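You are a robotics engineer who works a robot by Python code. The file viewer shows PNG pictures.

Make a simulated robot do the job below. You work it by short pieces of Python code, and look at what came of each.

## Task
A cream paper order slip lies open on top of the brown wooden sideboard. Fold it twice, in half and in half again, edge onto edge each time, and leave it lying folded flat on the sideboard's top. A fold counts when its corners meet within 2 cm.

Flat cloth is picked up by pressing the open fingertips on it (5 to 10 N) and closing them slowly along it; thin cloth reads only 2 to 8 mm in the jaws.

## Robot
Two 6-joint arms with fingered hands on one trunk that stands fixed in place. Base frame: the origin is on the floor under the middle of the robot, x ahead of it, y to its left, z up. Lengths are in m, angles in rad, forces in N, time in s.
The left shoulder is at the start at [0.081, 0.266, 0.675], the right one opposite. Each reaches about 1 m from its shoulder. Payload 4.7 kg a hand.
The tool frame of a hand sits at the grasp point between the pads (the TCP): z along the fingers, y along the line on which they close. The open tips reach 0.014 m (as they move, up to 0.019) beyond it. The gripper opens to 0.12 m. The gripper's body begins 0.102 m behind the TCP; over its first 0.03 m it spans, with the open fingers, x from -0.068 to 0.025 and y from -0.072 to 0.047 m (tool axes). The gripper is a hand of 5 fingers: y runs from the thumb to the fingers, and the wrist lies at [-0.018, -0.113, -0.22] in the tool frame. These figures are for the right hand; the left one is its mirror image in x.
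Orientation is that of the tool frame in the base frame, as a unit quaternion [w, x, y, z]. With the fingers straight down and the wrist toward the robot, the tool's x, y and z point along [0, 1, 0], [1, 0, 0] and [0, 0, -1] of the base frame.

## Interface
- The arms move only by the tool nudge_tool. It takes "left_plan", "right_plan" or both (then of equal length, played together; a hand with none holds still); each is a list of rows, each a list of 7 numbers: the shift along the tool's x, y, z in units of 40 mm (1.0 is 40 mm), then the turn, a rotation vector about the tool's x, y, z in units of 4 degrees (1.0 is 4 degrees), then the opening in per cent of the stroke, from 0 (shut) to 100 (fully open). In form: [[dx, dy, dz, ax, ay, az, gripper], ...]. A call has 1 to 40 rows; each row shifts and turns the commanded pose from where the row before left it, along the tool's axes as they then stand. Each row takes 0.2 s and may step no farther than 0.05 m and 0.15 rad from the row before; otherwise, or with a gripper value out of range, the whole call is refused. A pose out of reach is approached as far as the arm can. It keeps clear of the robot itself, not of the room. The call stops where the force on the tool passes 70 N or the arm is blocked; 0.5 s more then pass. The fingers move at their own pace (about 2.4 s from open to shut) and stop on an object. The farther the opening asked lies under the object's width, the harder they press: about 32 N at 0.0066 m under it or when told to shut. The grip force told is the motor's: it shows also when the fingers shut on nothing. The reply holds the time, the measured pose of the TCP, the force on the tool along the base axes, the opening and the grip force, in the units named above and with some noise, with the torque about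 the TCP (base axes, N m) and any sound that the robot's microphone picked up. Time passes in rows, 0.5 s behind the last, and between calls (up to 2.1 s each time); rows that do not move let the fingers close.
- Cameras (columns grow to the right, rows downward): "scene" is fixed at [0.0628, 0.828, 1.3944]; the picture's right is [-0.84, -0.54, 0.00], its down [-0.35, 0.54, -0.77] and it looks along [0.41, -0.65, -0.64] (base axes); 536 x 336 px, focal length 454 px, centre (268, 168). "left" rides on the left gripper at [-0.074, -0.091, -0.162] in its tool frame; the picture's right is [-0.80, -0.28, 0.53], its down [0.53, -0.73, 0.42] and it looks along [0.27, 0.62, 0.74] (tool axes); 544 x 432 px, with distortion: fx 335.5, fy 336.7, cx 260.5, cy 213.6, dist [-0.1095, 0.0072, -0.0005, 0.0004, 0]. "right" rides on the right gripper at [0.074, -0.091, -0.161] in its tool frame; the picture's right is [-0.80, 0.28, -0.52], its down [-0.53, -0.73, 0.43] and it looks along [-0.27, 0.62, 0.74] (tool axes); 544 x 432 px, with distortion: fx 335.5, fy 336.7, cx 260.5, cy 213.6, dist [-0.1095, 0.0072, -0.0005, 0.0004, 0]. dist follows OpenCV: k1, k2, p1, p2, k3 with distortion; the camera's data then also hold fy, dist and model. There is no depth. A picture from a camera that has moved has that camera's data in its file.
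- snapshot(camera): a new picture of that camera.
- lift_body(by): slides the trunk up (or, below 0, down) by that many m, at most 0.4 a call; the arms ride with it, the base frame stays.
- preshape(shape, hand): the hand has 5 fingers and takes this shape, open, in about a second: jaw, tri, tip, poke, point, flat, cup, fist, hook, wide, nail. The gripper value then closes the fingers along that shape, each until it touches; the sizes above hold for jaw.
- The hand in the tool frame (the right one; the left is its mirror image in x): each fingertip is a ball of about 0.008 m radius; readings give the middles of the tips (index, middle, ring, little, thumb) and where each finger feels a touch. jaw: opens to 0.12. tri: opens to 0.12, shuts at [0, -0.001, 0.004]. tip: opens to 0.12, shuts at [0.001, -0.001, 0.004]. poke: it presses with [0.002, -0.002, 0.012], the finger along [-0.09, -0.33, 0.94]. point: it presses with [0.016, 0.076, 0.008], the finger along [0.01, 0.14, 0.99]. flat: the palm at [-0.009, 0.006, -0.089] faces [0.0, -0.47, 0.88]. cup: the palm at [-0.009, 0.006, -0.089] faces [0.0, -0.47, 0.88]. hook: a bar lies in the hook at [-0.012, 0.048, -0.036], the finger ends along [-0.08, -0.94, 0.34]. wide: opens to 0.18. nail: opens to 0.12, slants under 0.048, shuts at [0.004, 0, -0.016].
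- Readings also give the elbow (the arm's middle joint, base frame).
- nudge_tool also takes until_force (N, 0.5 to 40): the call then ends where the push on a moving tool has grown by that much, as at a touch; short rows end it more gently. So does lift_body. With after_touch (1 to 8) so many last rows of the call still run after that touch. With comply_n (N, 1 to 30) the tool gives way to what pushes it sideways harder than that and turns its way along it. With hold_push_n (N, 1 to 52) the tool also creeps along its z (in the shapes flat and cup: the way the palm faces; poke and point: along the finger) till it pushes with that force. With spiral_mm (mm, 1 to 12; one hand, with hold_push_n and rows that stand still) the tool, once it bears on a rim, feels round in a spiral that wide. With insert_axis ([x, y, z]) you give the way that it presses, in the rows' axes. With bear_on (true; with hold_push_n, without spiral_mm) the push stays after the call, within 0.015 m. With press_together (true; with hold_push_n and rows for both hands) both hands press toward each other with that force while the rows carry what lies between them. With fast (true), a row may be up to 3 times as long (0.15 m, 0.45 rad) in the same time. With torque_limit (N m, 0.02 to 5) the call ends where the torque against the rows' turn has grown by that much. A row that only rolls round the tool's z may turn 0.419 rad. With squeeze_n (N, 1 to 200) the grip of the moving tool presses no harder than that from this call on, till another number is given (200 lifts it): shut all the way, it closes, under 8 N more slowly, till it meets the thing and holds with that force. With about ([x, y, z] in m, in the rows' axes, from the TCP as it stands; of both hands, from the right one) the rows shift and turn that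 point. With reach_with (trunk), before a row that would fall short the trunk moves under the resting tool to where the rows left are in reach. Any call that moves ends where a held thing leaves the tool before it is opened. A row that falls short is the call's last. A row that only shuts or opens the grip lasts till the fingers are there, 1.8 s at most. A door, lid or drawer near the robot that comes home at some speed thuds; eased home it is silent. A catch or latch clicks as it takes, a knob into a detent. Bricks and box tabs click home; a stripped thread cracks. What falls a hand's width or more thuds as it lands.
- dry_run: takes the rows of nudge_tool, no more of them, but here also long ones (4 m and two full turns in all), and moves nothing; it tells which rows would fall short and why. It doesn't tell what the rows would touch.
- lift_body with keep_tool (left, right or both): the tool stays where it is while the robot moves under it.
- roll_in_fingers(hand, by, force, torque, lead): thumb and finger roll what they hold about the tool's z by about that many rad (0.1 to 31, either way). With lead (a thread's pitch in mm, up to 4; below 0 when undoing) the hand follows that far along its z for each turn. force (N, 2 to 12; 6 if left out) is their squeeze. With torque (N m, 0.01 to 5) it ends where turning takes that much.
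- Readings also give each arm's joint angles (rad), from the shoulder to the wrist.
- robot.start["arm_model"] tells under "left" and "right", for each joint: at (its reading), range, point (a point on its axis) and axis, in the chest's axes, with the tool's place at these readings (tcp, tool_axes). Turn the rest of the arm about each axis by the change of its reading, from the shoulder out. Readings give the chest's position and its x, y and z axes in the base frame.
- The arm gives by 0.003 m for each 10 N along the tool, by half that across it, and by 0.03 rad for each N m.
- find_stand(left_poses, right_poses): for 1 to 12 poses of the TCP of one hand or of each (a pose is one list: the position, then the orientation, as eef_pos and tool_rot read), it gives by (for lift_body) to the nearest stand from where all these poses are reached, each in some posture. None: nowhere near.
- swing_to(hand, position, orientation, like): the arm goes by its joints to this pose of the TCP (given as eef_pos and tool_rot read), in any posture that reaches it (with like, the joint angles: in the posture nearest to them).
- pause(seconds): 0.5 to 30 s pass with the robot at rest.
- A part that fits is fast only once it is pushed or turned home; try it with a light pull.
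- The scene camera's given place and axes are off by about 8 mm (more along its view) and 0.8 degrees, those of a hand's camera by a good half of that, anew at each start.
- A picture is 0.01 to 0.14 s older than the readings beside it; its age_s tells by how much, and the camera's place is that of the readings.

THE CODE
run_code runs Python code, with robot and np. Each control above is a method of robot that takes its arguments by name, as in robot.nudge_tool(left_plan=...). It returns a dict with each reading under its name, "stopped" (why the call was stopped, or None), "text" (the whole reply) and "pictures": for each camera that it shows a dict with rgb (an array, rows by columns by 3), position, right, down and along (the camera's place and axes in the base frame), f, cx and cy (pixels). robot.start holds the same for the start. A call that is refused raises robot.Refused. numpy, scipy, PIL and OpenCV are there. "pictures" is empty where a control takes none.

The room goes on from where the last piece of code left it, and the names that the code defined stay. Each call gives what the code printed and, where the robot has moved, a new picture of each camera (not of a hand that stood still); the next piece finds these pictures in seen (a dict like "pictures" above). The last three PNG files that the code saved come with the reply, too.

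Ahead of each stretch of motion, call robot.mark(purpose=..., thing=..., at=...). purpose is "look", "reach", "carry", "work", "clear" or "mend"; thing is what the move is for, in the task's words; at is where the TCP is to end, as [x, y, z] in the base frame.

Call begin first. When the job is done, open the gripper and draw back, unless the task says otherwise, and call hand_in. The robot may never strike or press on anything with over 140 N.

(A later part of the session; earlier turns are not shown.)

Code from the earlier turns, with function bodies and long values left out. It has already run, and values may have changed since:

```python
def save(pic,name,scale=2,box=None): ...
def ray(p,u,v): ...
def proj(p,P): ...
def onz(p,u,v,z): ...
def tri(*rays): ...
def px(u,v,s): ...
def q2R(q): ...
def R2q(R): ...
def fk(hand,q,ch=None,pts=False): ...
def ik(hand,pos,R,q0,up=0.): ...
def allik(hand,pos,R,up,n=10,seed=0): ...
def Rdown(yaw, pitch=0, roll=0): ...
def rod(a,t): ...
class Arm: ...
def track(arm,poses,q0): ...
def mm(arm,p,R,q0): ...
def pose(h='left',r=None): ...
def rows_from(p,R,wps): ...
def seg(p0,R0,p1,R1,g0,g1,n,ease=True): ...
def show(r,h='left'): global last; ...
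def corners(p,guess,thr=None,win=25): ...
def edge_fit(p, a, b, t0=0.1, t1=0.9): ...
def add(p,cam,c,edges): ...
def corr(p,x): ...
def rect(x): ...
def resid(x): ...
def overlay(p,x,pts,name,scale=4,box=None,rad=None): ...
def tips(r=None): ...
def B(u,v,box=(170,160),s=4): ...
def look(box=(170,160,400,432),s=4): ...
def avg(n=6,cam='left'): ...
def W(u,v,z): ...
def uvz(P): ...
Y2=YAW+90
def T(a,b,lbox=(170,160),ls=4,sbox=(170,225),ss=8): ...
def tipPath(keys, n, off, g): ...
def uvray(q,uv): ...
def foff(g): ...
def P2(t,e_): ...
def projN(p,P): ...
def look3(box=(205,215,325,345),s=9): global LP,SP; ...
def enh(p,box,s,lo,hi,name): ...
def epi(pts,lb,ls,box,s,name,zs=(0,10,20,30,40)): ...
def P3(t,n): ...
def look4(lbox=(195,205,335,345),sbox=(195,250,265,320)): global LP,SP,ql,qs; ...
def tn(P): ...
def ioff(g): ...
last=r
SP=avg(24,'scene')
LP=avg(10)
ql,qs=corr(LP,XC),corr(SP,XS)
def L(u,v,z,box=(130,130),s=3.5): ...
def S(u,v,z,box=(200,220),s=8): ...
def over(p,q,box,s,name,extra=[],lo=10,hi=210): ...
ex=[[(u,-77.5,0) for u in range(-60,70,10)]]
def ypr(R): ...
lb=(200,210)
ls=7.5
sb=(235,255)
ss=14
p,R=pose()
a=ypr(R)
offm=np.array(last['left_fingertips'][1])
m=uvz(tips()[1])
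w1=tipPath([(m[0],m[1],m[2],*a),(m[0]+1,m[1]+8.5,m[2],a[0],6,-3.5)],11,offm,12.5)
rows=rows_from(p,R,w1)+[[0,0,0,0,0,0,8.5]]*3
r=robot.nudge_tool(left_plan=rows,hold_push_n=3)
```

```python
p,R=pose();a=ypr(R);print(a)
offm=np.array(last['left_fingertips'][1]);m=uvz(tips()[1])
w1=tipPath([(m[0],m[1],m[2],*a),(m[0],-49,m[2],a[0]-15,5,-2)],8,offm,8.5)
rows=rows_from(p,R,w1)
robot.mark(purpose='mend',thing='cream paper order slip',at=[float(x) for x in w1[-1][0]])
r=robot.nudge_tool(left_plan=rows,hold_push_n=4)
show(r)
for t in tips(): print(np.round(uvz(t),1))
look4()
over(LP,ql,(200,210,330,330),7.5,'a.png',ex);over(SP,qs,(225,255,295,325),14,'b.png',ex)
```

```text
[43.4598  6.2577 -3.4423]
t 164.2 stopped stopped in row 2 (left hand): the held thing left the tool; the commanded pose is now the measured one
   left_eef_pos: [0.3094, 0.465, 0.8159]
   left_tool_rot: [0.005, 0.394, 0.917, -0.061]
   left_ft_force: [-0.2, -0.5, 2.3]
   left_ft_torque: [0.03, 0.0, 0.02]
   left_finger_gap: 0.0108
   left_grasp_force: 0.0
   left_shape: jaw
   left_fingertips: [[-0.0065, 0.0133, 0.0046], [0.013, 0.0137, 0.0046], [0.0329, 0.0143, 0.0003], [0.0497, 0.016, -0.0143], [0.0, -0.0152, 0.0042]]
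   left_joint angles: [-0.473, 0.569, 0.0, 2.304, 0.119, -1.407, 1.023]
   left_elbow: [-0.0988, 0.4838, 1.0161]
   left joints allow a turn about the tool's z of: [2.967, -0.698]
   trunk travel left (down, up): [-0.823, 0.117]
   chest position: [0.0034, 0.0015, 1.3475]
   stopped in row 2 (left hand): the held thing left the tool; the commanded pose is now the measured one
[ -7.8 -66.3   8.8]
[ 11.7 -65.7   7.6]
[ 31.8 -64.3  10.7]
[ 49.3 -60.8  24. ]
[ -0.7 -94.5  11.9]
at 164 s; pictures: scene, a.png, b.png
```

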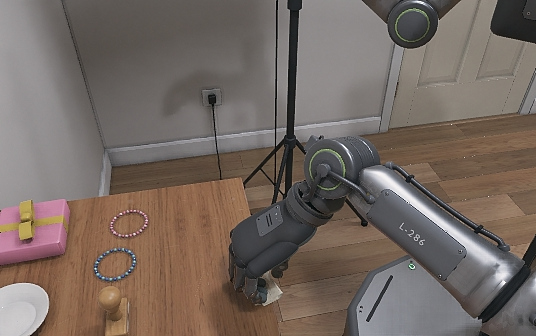

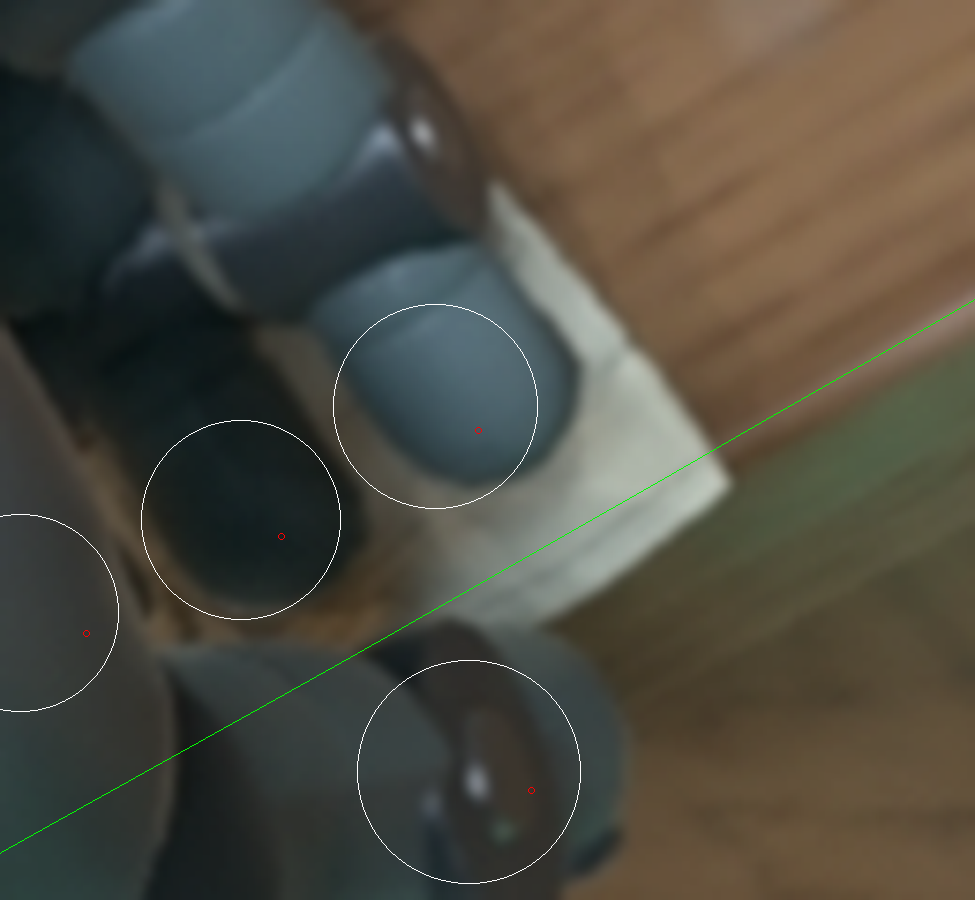

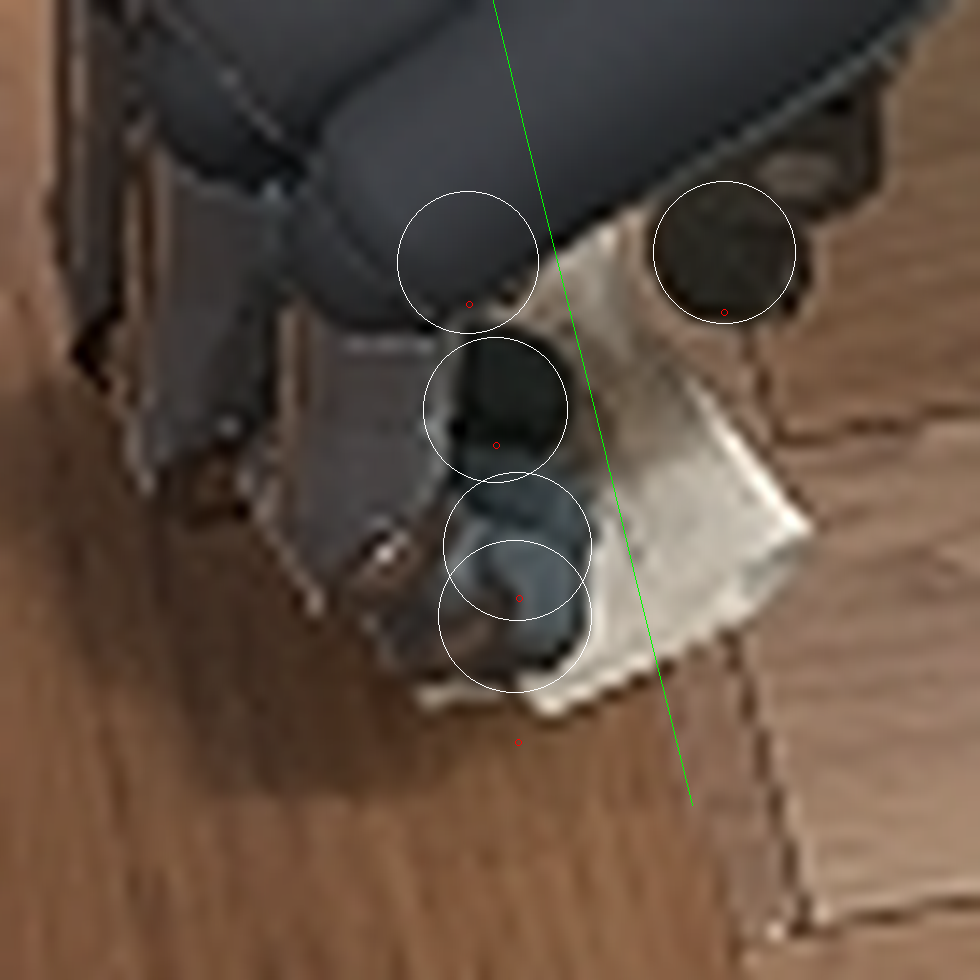

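```python
p,R=pose();a=ypr(R);print(a)
offm=np.array(last['left_fingertips'][1]);m=uvz(tips()[1])
w1=tipPath([(m[0],m[1],m[2],*a),(m[0],-47,m[2],a[0]-15,5,-2)],8,offm,8.5)
rows=rows_from(p,R,w1)
robot.mark(purpose='mend',thing='cream paper order slip',at=[float(x) for x in w1[-1][0]])
r=robot.nudge_tool(left_plan=rows,hold_push_n=4)
show(r)
for t in tips(): print(np.round(uvz(t),1))
look4()
over(LP,ql,(200,210,330,330),7.5,'a.png',ex);over(SP,qs,(225,255,295,325),14,'b.png',ex)
```

```text
[43.3185  6.197  -3.301 ]
t 166.2 stopped None
   left_eef_pos: [0.3183, 0.4777, 0.8154]
   left_tool_rot: [-0.004, 0.509, 0.859, -0.048]
   left_ft_force: [-1.0, -1.0, 3.8]
   left_ft_torque: [0.03, 0.0, 0.01]
   left_finger_gap: 0.0101
   left_grasp_force: 0.0
   left_shape: jaw
   left_fingertips: [[-0.0065, 0.0133, 0.0046], [0.0124, 0.0132, 0.0052], [0.0329, 0.0143, 0.0003], [0.0497, 0.016, -0.0143], [0.0, -0.0152, 0.0042]]
   left_joint angles: [-0.49, 0.679, 0.0, 2.257, 0.251, -1.229, 0.838]
   left_elbow: [-0.0994, 0.5241, 1.05]
   left joints allow a turn about the tool's z of: [2.618, -1.047]
   trunk travel left (down, up): [-0.823, 0.117]
   chest position: [0.0034, 0.0018, 1.3475]
[ -7.9 -53.2   8.4]
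[ 10.3 -48.2   7.1]
[ 29.8 -41.2  11. ]
[ 45.7 -33.6  24.7]
[  6.1 -78.7  11. ]
at 166 s; pictures: scene, left, a.png, b.png
```

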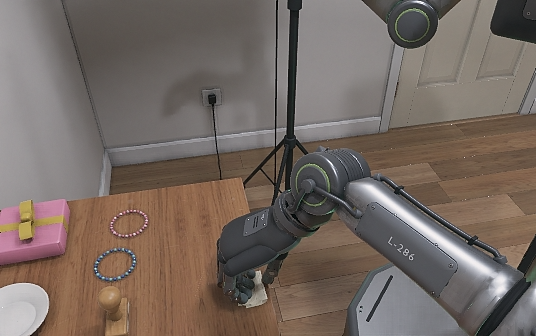

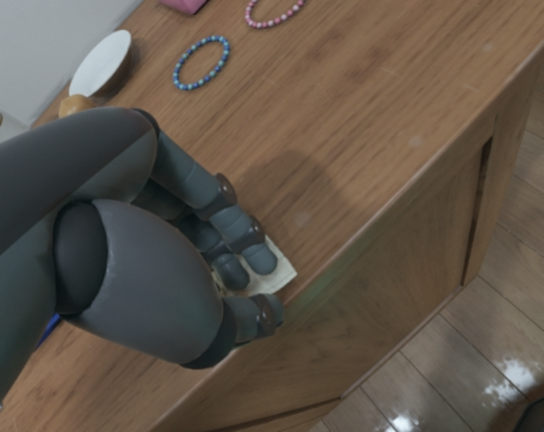

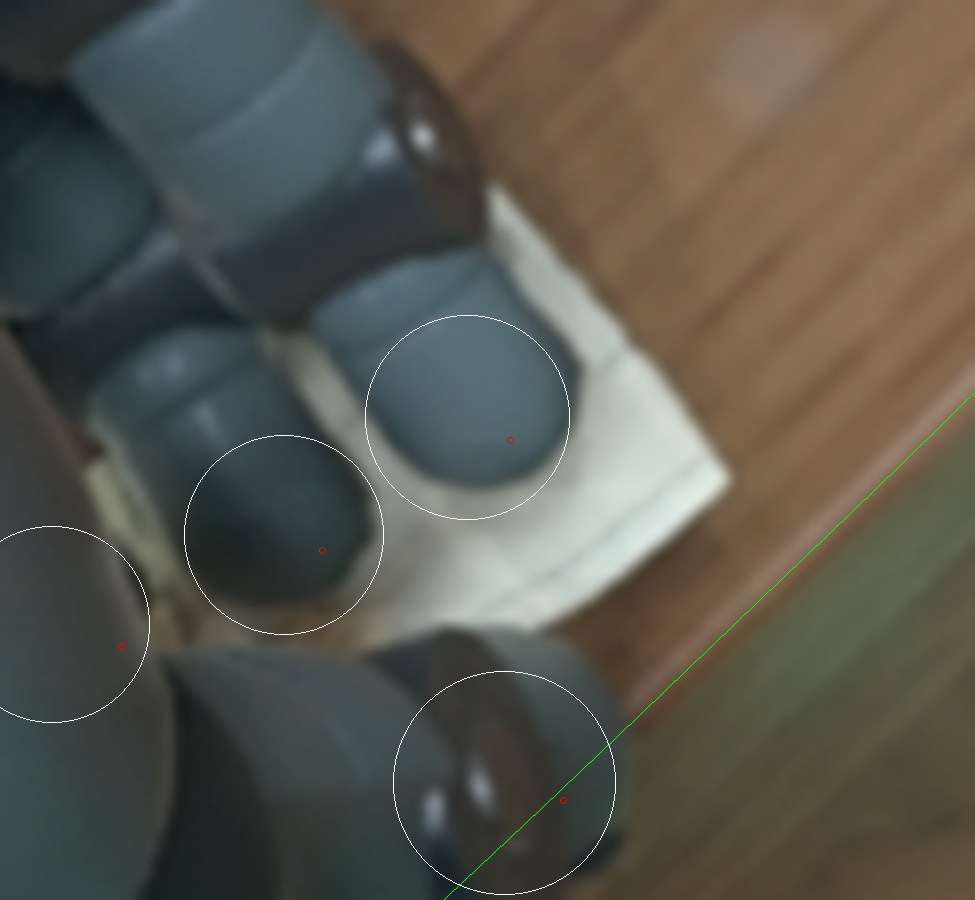

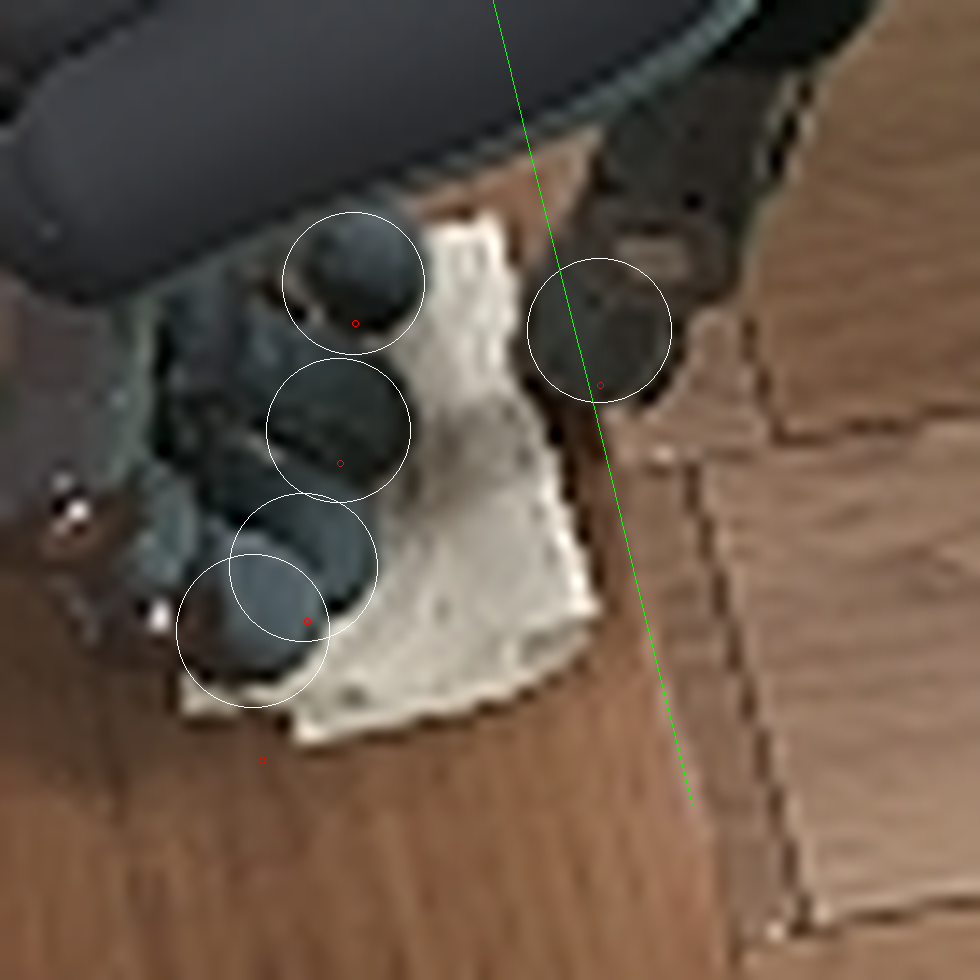

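```python
p,R=pose();a=ypr(R);print(a)
offm=np.array(last['left_fingertips'][1]);m=uvz(tips()[1])
w1=tipPath([(m[0],m[1],m[2],*a),(m[0],m[1]-1,27,a[0]+2,a[1],a[2]),(m[0]+2,m[1]+5,52,Y2-1,0,-2)],8,offm,8.5)
rows=rows_from(p,R,w1)
robot.mark(purpose='mend',thing='cream paper order slip',at=[float(x) for x in w1[-1][0]])
r=robot.nudge_tool(left_plan=rows)
show(r)
for t in tips(): print(np.round(uvz(t),1))
look4()
enh(LP,(210,220,340,350),7.5,10,210,'a.png');enh(SP,(225,255,295,325),14,20,220,'b.png')
```

```text
[28.5974  4.9679 -2.4175]
t 168.5 stopped None
   left_eef_pos: [0.3259, 0.4817, 0.8587]
   left_tool_rot: [0.014, 0.398, 0.917, -0.006]
   left_ft_force: [0.6, 0.1, 0.0]
   left_ft_torque: [-0.02, -0.01, 0.02]
   left_finger_gap: 0.0093
   left_grasp_force: 0.0
   left_shape: jaw
   left_fingertips: [[-0.0065, 0.0133, 0.0046], [0.0124, 0.0132, 0.0052], [0.0329, 0.0143, 0.0003], [0.0497, 0.016, -0.0143], [0.0, -0.0152, 0.0042]]
   left_joint angles: [-0.456, 0.625, 0.0, 2.388, 0.052, -1.463, 1.056]
   left_elbow: [-0.0892, 0.5064, 1.0314]
   left joints allow a turn about the tool's z of: [2.967, -0.698]
   trunk travel left (down, up): [-0.823, 0.117]
   chest position: [0.0036, 0.0021, 1.3475]
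[ -7.4 -42.4  52.8]
[ 11.5 -42.   51.6]
[ 32.1 -40.4  55.9]
[ 49.3 -38.3  70. ]
[ -0.2 -70.7  53. ]
at 168 s; pictures: scene, left, a.png, b.png
```

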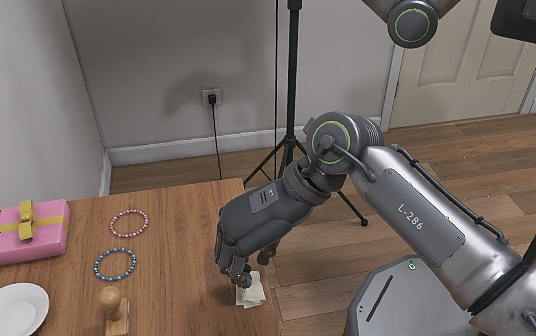

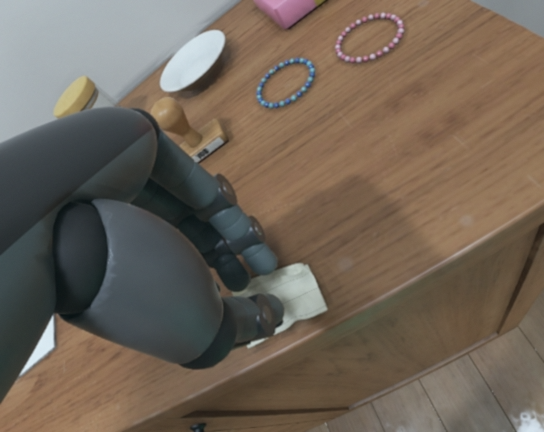

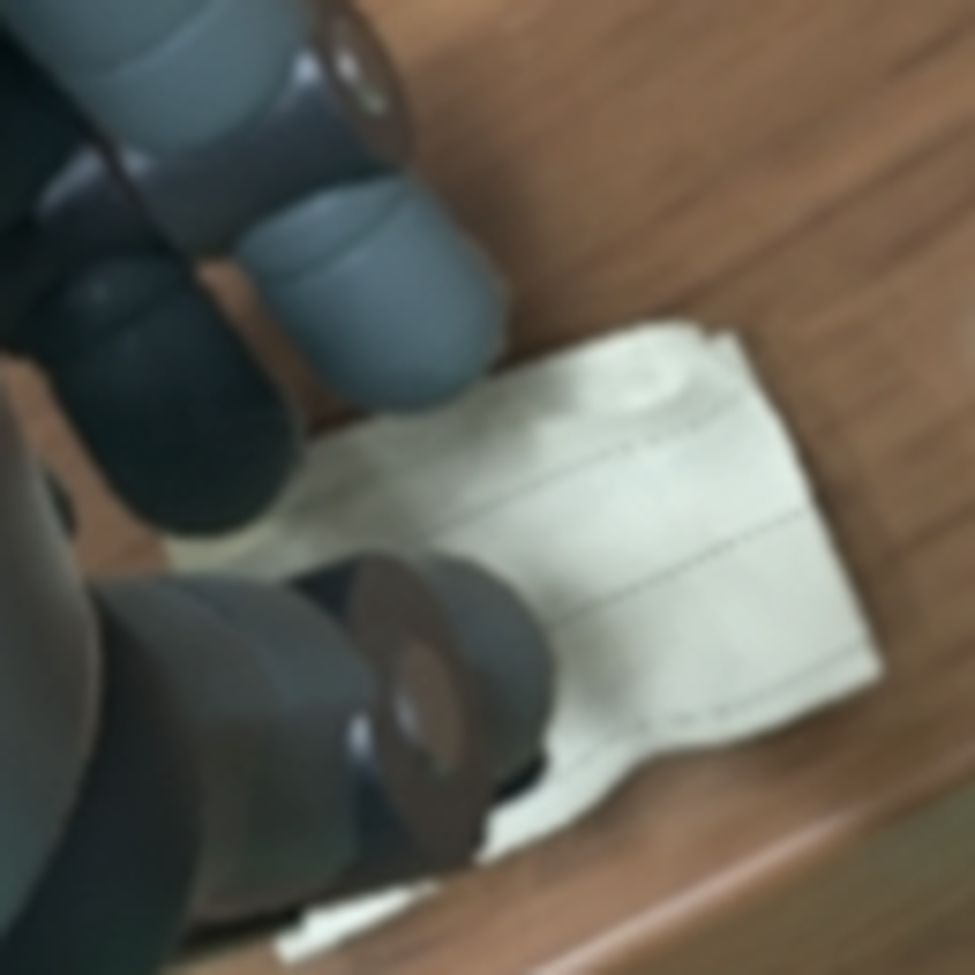

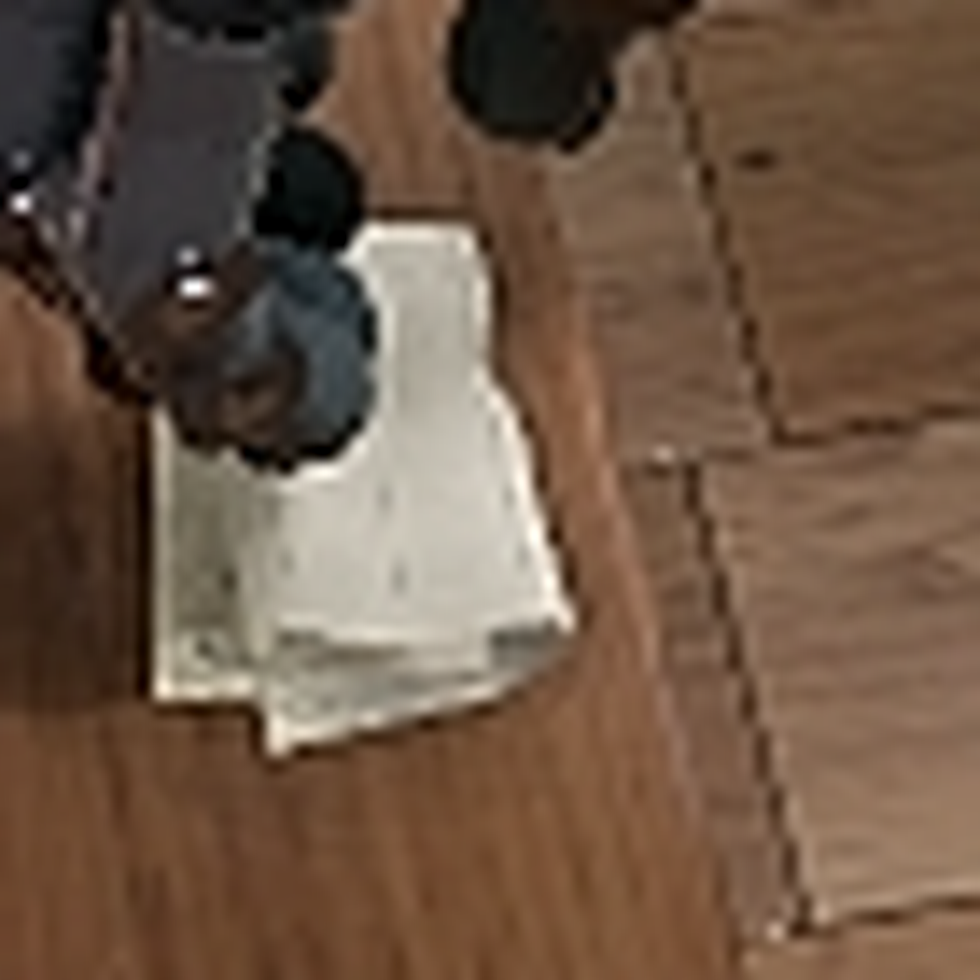

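```python
lb=(210,220);ls=7.5;sb=(225,255);ss=14
print('cam',uvz(ql['position']))
for z in (1,5,10,15,20): print(z,[L(*a,z,lb,ls) for a in [(690,322),(737,335),(884,672),(645,760),(285,965),(175,545)]])
print('edge',[L(*a,0,lb,ls) for a in [(540,970),(975,745)]])
for z in (1,5,10,15,20): print(z,[S(*a,z,sb,ss) for a in [(275,755),(160,700),(262,640),(572,625),(470,228),(495,380)]])
print(T((884,672),(470,228),lb,ls,sb,ss),T((285,965),(572,625),lb,ls,sb,ss),T((645,760),(495,380),lb,ls,sb,ss))
epi([(690,322),(737,335),(884,672),(285,965),(175,545),(645,760)],lb,ls,(225,255,295,325),14,'c.png',zs=(0,10,20))
enh(SP,(230,285,275,315),22,60,230,'b.png')
```

```text
cam [ -68.1518 -144.4634  211.4554]
1 [array([-17.9, -28.5,   1. ]), array([-21.6, -32.3,   1. ]), array([-20.7, -67.9,   1. ]), array([  2.7, -64.5,   1. ]), array([ 43.4, -65.4,   1. ]), array([ 42. , -20.2,   1. ])]
5 [array([-18.9, -30.7,   5. ]), array([-22.4, -34.4,   5. ]), array([-21.6, -69.4,   5. ]), array([  1.3, -66. ,   5. ]), array([ 41.3, -66.9,   5. ]), array([ 39.9, -22.5,   5. ])]
10 [array([-20.1, -33.5,  10. ]), array([-23.5, -37.1,  10. ]), array([-22.7, -71.2,  10. ]), array([ -0.4, -67.9,  10. ]), array([ 38.6, -68.8,  10. ]), array([ 37.3, -25.5,  10. ])]
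15 [array([-21.3, -36.2,  15. ]), array([-24.7, -39.8,  15. ]), array([-23.8, -73. ,  15. ]), array([ -2. , -69.8,  15. ]), array([ 36. , -70.7,  15. ]), array([ 34.7, -28.4,  15. ])]
20 [array([-22.5, -39. ,  20. ]), array([-25.8, -42.4,  20. ]), array([-25. , -74.8,  20. ]), array([ -3.7, -71.7,  20. ]), array([ 33.3, -72.6,  20. ]), array([ 32. , -31.4,  20. ])]
edge [array([ 19.5, -76.6,   0. ]), array([-25., -77.,   0.])]
1 [array([ 45.5, -35.1,   1. ]), array([ 36.2, -24. ,   1. ]), array([ 31.1, -36. ,   1. ]), array([ 36.3, -69.4,   1. ]), array([-18.3, -68.5,   1. ]), array([  3. , -67.3,   1. ])]
5 [array([ 48.1, -34.8,   5. ]), array([ 38.9, -23.8,   5. ]), array([ 33.8, -35.7,   5. ]), array([ 39. , -68.9,   5. ]), array([-15.2, -68. ,   5. ]), array([  5.9, -66.8,   5. ])]
10 [array([ 51.3, -34.5,  10. ]), array([ 42.2, -23.6,  10. ]), array([ 37.2, -35.4,  10. ]), array([ 42.3, -68.2,  10. ]), array([-11.5, -67.3,  10. ]), array([  9.5, -66.2,  10. ])]
15 [array([ 54.6, -34.1,  15. ]), array([ 45.6, -23.4,  15. ]), array([ 40.6, -35.1,  15. ]), array([ 45.6, -67.6,  15. ]), array([ -7.7, -66.7,  15. ]), array([ 13.2, -65.6,  15. ])]
20 [array([ 57.9, -33.8,  20. ]), array([ 48.9, -23.1,  20. ]), array([ 44. , -34.7,  20. ]), array([ 49., -67.,  20.]), array([ -3.9, -66.1,  20. ]), array([ 16.8, -65. ,  20. ])]
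(array([-20. , -68. ,  -0.7]), np.float64(0.8)) (array([ 40.2, -68.2,   7.2]), np.float64(0.4)) (array([  2.9, -66. ,   1.8]), np.float64(1.3))
at 168 s; pictures: c.png, b.png
```

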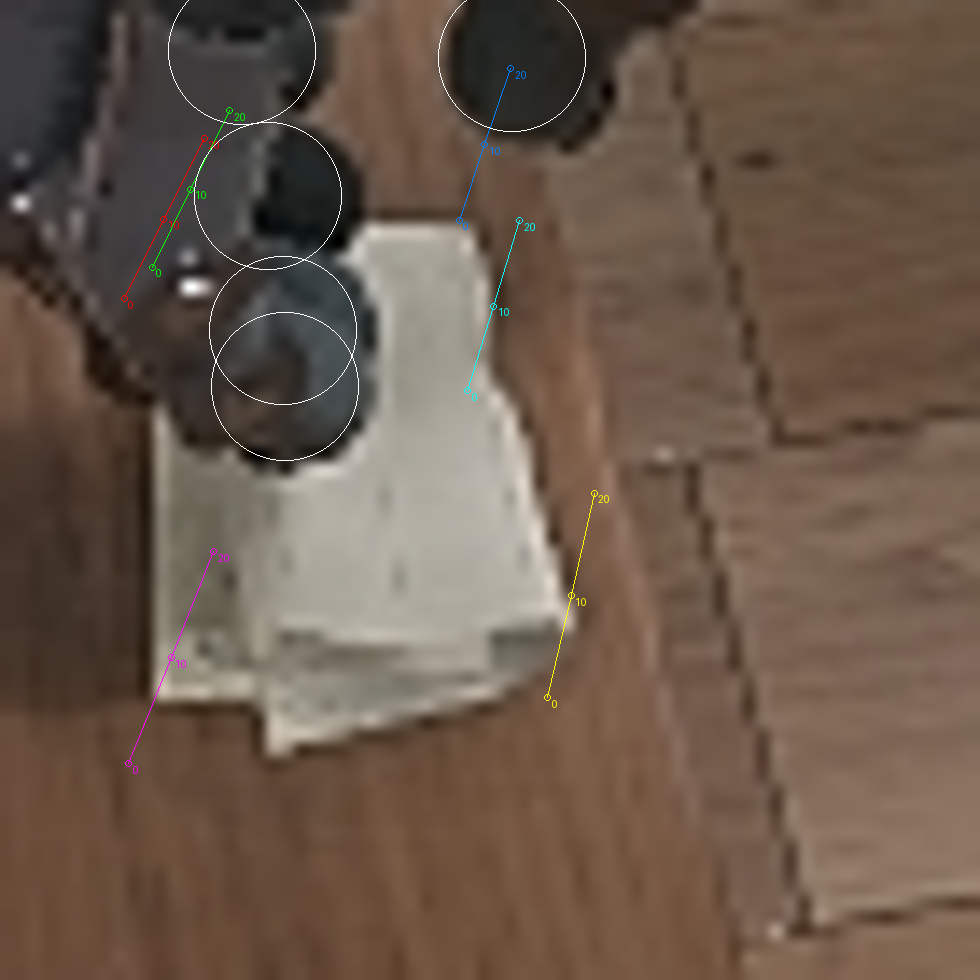

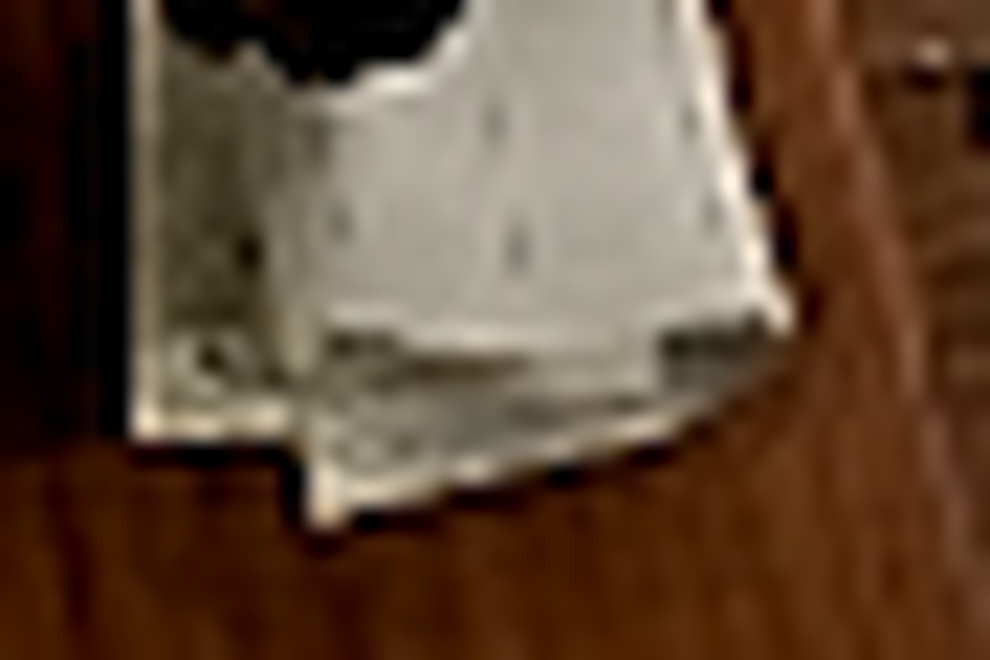

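```python
for z in (10,15,20): print(z,[L(*a,z,lb,ls) for a in [(620,332),(520,368),(330,435)]],[L(*a,2,lb,ls) for a in [(760,738)]])
p,R=pose();a=ypr(R);print(a)
offi=np.array(last['left_fingertips'][0]);m=uvz(tips()[0])
keys=[(m[0],m[1],m[2],*a),(-12.5,-46.5,32,Y2-1,-0.5,0),(-13,-40.3,19,Y2-1,-1,1),(-13,-34.7,8.5,Y2-1,-1,1)]
w1=tipPath(keys,10,offi,8.5)
rows=rows_from(p,R,w1)
robot.mark(purpose='mend',thing='cream paper order slip',at=[float(x) for x in w1[-1][0]])
r=robot.nudge_tool(left_plan=rows)
show(r)
for t in tips(): print(np.round(uvz(t),1))
look4()
over(LP,ql,(200,210,330,330),7.5,'a.png',ex);over(SP,qs,(225,255,295,325),14,'b.png',ex)
```

```text
10 [array([-13.6, -30.6,  10. ]), array([ -3.2, -28.4,  10. ]), array([ 17.6, -23.9,  10. ])] [array([ -8.3, -68.1,   2. ])]
15 [array([-14.9, -33.4,  15. ]), array([ -4.8, -31.3,  15. ]), array([ 15.4, -26.9,  15. ])] [array([ -8.3, -68.1,   2. ])]
20 [array([-16.3, -36.2,  20. ]), array([ -6.4, -34.1,  20. ]), array([ 13.3, -29.8,  20. ])] [array([ -8.3, -68.1,   2. ])]
[43.0761 -0.008  -1.7459]
t 171.0 stopped None
   left_eef_pos: [0.3348, 0.4835, 0.8153]
   left_tool_rot: [-0.002, 0.394, 0.919, 0.011]
   left_ft_force: [-1.0, 0.2, 4.8]
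   left_ft_torque: [-0.03, 0.06, 0.01]
   left_finger_gap: 0.0092
   left_grasp_force: 0.0
   left_shape: jaw
   left_fingertips: [[-0.0072, 0.013, 0.0055], [0.0124, 0.0132, 0.0052], [0.0329, 0.0143, 0.0003], [0.0497, 0.016, -0.0143], [0.0, -0.0152, 0.0042]]
   left_touch: [-, -, -, -, [-0.0038, -0.0193, 0.0142]]
   left_joint angles: [-0.431, 0.49, 0.0, 2.269, -0.063, -1.391, 0.944]
   left_elbow: [-0.085, 0.459, 0.9945]
   left joints allow a turn about the tool's z of: [2.967, -0.873]
   trunk travel left (down, up): [-0.823, 0.117]
   chest position: [0.0035, 0.0015, 1.3475]
[-12.7 -34.9   8.5]
[  6.9 -34.4   9. ]
[ 27.3 -33.1  14.2]
[ 43.9 -31.4  29. ]
[ -5.1 -63.    9.3]
at 171 s; pictures: scene, left, a.png, b.png
```

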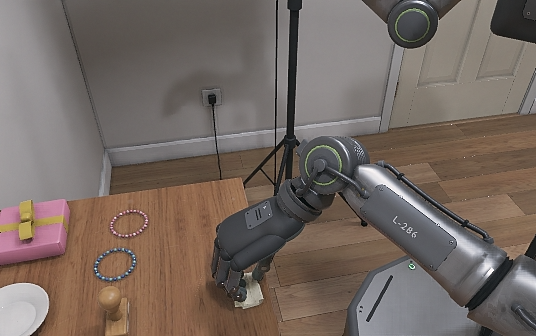

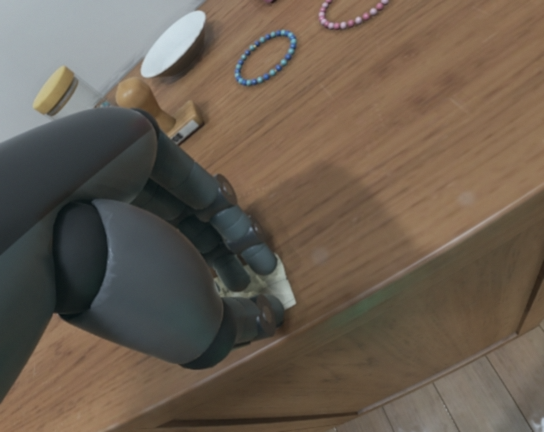

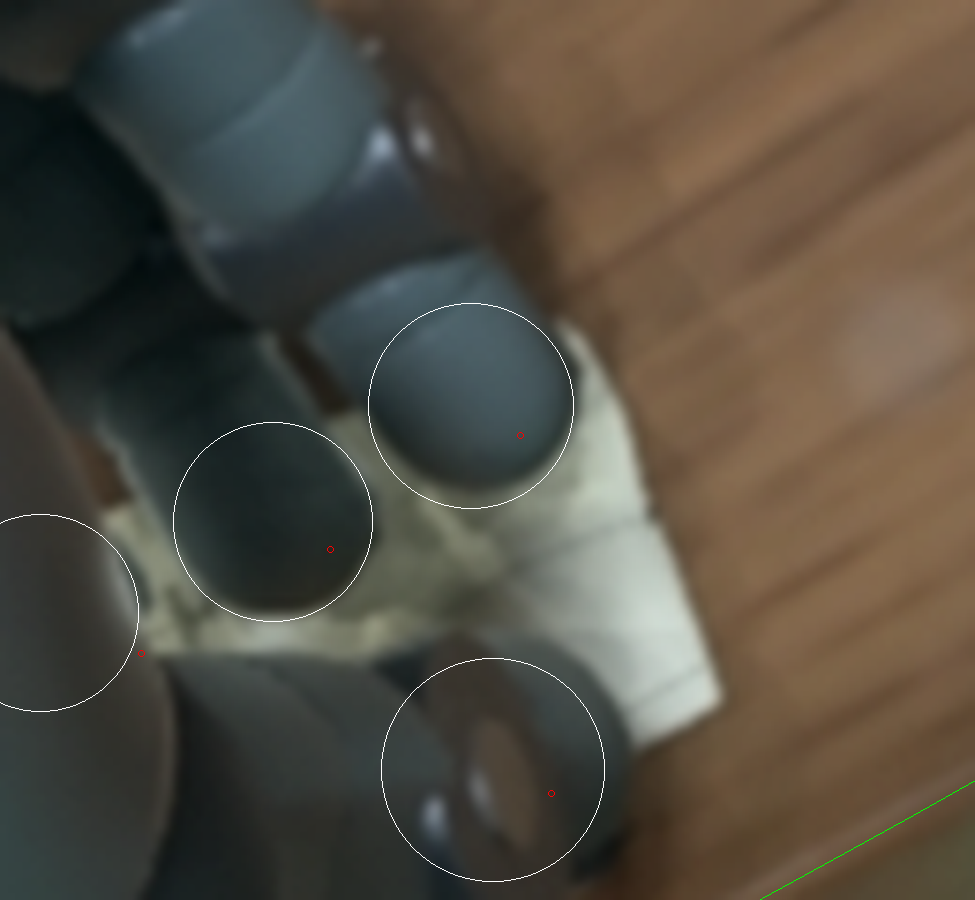

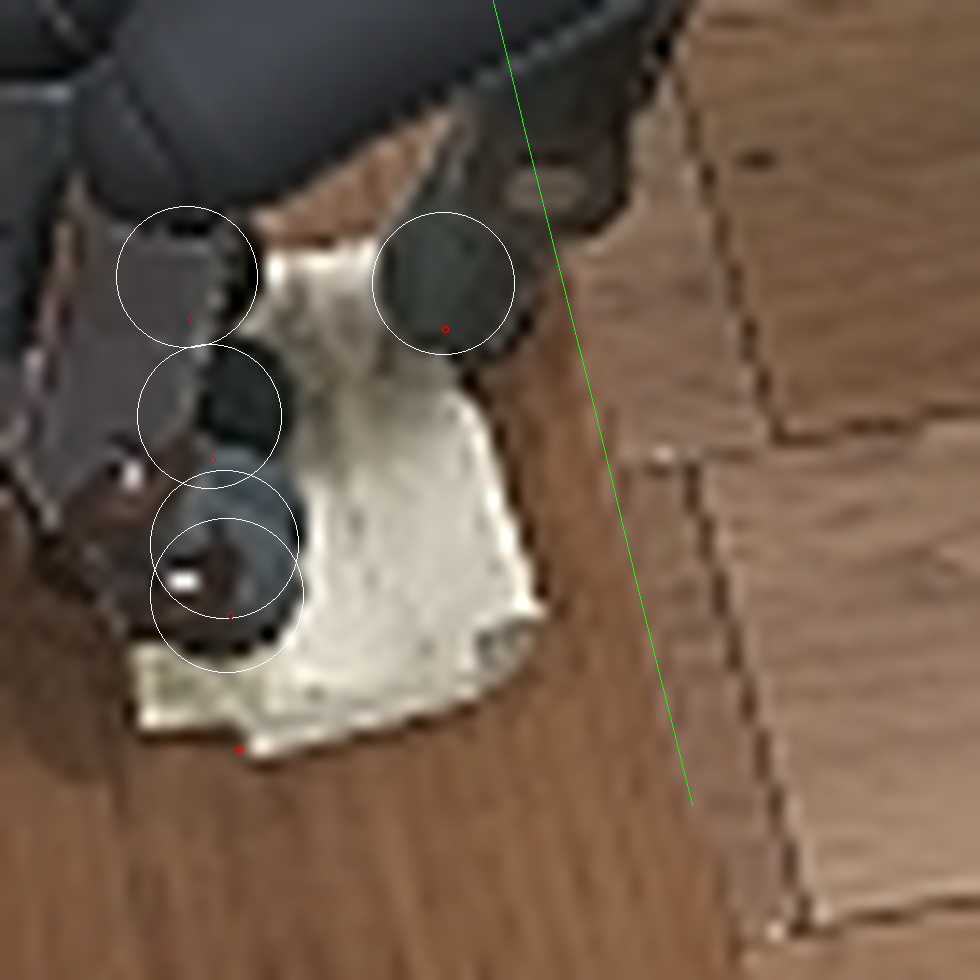

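```python
lb=(200,210)
for z in (1,3,5): print(z,[L(*a,z,lb,ls) for a in [(565,320),(655,520),(722,700),(635,748),(335,415),(110,515)]])
print('edge',[L(*a,0,lb,ls) for a in [(730,895),(975,760)]])
for z in (1,4,7): print(z,[S(*a,z,sb,ss) for a in [(255,755),(145,725),(540,610),(465,395)]])
p,R=pose();print(uvz(p+R@np.array([-0.0038,-0.0193,0.0142])))
```

```text
1 [array([-19.9, -27.9,   1. ]), array([-20.8, -47.9,   1. ]), array([-20.4, -63.4,   1. ]), array([-12.7, -63.3,   1. ]), array([  2.7, -23.3,   1. ]), array([ 27. , -19.1,   1. ])]
3 [array([-20.6, -29.3,   3. ]), array([-21.5, -49. ,   3. ]), array([-21.2, -64.3,   3. ]), array([-13.5, -64.2,   3. ]), array([  1.6, -24.7,   3. ]), array([ 25.7, -20.6,   3. ])]
5 [array([-21.4, -30.6,   5. ]), array([-22.2, -50.1,   5. ]), array([-21.9, -65.3,   5. ]), array([-14.3, -65.1,   5. ]), array([  0.6, -26.1,   5. ]), array([ 24.4, -22. ,   5. ])]
edge [array([-15.2, -76.2,   0. ]), array([-35.6, -76.3,   0. ])]
1 [array([ 45., -33.,   1.]), array([ 38.9, -22. ,   1. ]), array([ 33.7, -66.3,   1. ]), array([  4.3, -63.6,   1. ])]
4 [array([ 47. , -32.8,   4. ]), array([ 40.9, -21.9,   4. ]), array([ 35.7, -66. ,   4. ]), array([  6.5, -63.2,   4. ])]
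7 [array([ 48.9, -32.6,   7. ]), array([ 42.9, -21.7,   7. ]), array([ 37.7, -65.6,   7. ]), array([  8.6, -62.9,   7. ])]
[ -8.6977 -66.9776  -0.8032]
at 171 s; pictures: none, as the robot has not moved
```

```python
p,R=pose();a=ypr(R);print(a)
offi=np.array(last['left_fingertips'][0]);m=uvz(tips()[0])
keys=[(m[0],m[1],m[2],*a),(m[0],m[1]-5,m[2],a[0],2,0),(m[0],m[1]-19,m[2],a[0],2,0),(m[0],m[1]-32.5,m[2],a[0],2,0)]
w1=tipPath(keys,9,offi,8.5)
rows=rows_from(p,R,w1)
robot.mark(purpose='mend',thing='cream paper order slip',at=[float(x) for x in w1[-1][0]])
r=robot.nudge_tool(left_plan=rows,hold_push_n=4)
show(r)
for t in tips(): print(np.round(uvz(t),1))
look4()
over(LP,ql,(200,210,330,330),7.5,'a.png',ex);over(SP,qs,(235,255,305,325),14,'b.png',ex)
```

```text
[43.5812 -1.0683  0.7075]
t 173.3 stopped None
   left_eef_pos: [0.3125, 0.4598, 0.8156]
   left_tool_rot: [-0.009, 0.395, 0.919, -0.012]
   left_ft_force: [1.0, 0.5, 2.4]
   left_ft_torque: [0.05, -0.05, -0.03]
   left_finger_gap: 0.0089
   left_grasp_force: 0.0
   left_shape: jaw
   left_fingertips: [[-0.0072, 0.013, 0.0055], [0.0122, 0.0136, 0.0053], [0.0329, 0.0143, 0.0003], [0.0497, 0.016, -0.0143], [0.0, -0.0152, 0.0042]]
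   left_joint angles: [-0.464, 0.45, 0.0, 2.321, -0.051, -1.431, 0.918]
   left_elbow: [-0.0995, 0.4432, 0.993]
   left joints allow a turn about the tool's z of: [2.967, -0.873]
   trunk travel left (down, up): [-0.823, 0.117]
   chest position: [0.0034, 0.0014, 1.3475]
[-14.  -67.7   8.2]
[  5.3 -66.8   8.5]
[ 26.  -65.5  13.6]
[ 42.6 -63.1  28.3]
[ -6.4 -95.7  10.3]
at 173 s; pictures: scene, left, a.png, b.png
```

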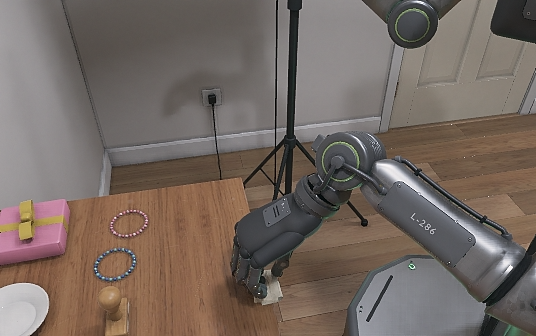

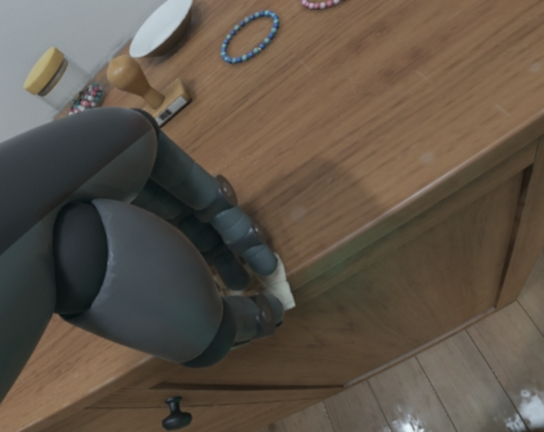

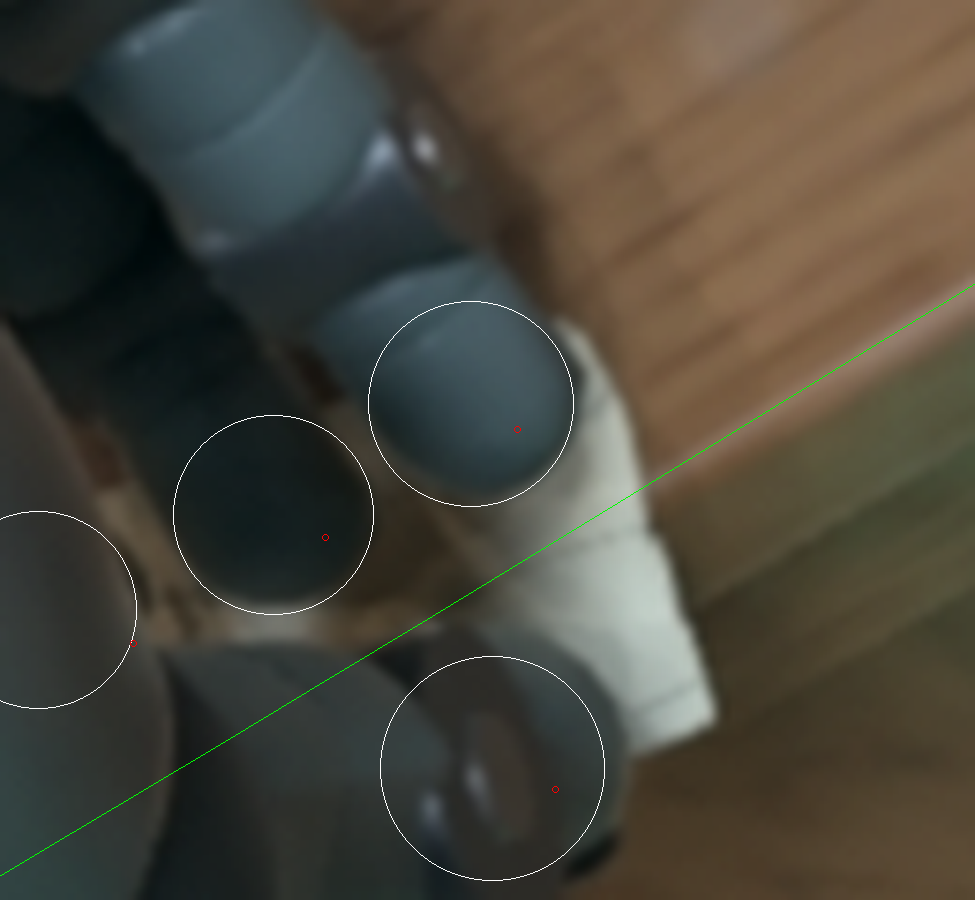

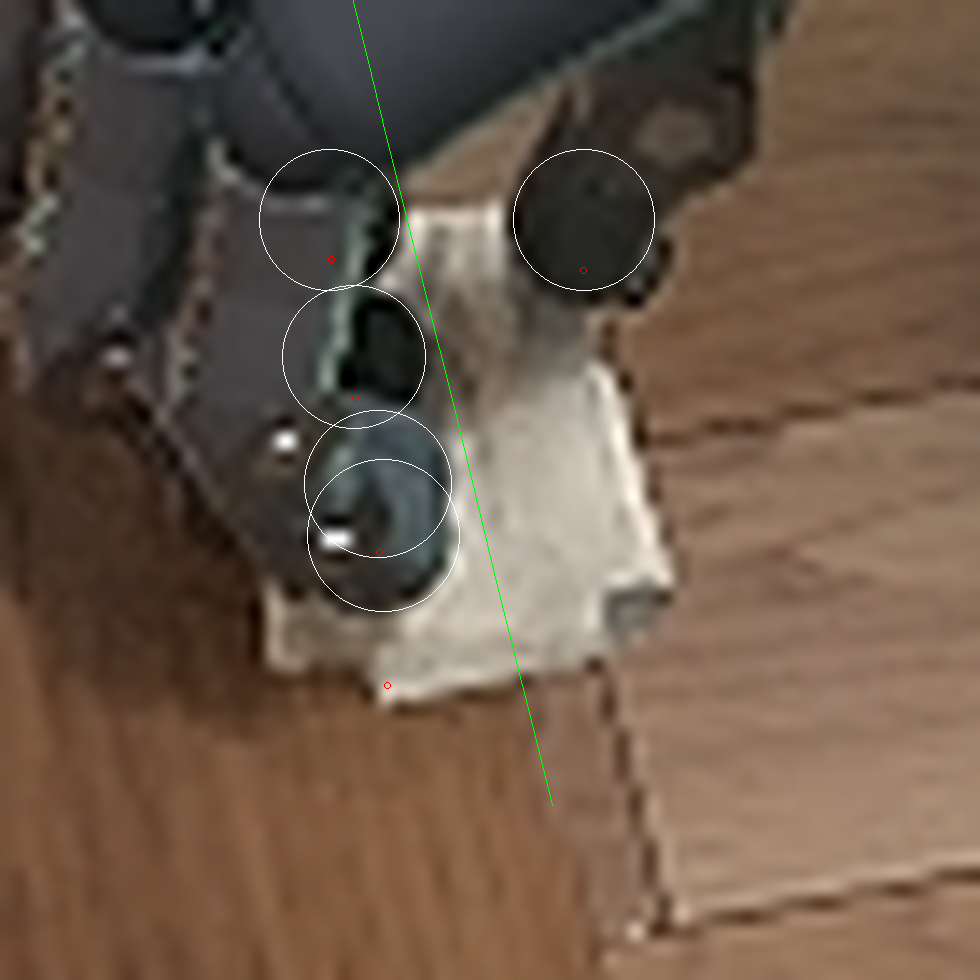

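```python
for z in (-1,2): print(z,[L(*a,z,lb,ls) for a in [(565,320),(655,530),(717,718),(630,755)]])
p,R=pose();a=ypr(R);print(a)
offi=np.array(last['left_fingertips'][0]);m=uvz(tips()[0])
keys=[(m[0],m[1],m[2],*a),(m[0],m[1]-3.6,m[2],a[0],-31,0)]
w1=tipPath(keys,11,offi,8.5)
rows=rows_from(p,R,w1)+[[0,0,0,0,0,0,8.5]]*2
robot.mark(purpose='mend',thing='cream paper order slip',at=[float(x) for x in w1[-1][0]])
r=robot.nudge_tool(left_plan=rows,hold_push_n=8)
show(r)
for t in tips(): print(np.round(uvz(t),1))
look4()
over(LP,ql,(200,210,330,330),7.5,'a.png',ex,0,180);over(SP,qs,(235,255,305,325),14,'b.png',ex)
```

```text
-1 [array([-20.7, -60.3,  -1. ]), array([-20.9, -80.7,  -1. ]), array([-19.7, -96.4,  -1. ]), array([-12.2, -95.5,  -1. ])]
2 [array([-21.8, -62.1,   2. ]), array([-22. , -82.1,   2. ]), array([-20.8, -97.6,   2. ]), array([-13.4, -96.7,   2. ])]
[43.4884  1.67    0.4045]
t 176.0 stopped None
   left_eef_pos: [0.3085, 0.4564, 0.8061]
   left_tool_rot: [0.104, 0.38, 0.886, 0.245]
   left_ft_force: [-1.4, -0.9, 6.9]
   left_mean force: [0.37, -1.64, 7.59]
   left_ft_torque: [0.1, -0.03, 0.03]
   left_finger_gap: 0.0094
   left_grasp_force: 0.0
   left_shape: jaw
   left_fingertips: [[-0.0072, 0.013, 0.0055], [0.0143, 0.0134, 0.0049], [0.0331, 0.0151, -0.0007], [0.0497, 0.016, -0.0143], [0.0004, -0.014, 0.0032]]
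   left_joint angles: [-0.674, 0.056, 0.0, 2.147, -0.911, -0.665, 1.157]
   left_elbow: [-0.1755, 0.2693, 0.991]
   left joints allow a turn about the tool's z of: [3.142, -1.745]
   trunk travel left (down, up): [-0.823, 0.117]
   chest position: [0.0021, -0.0, 1.3476]
[-13.7 -71.8   6.5]
[  7.8 -71.4   7.3]
[ 26.6 -72.5  13. ]
[ 43.3 -78.5  25.2]
[ -5.7 -96.   -5.3]
at 176 s; pictures: scene, left, a.png, b.png
```

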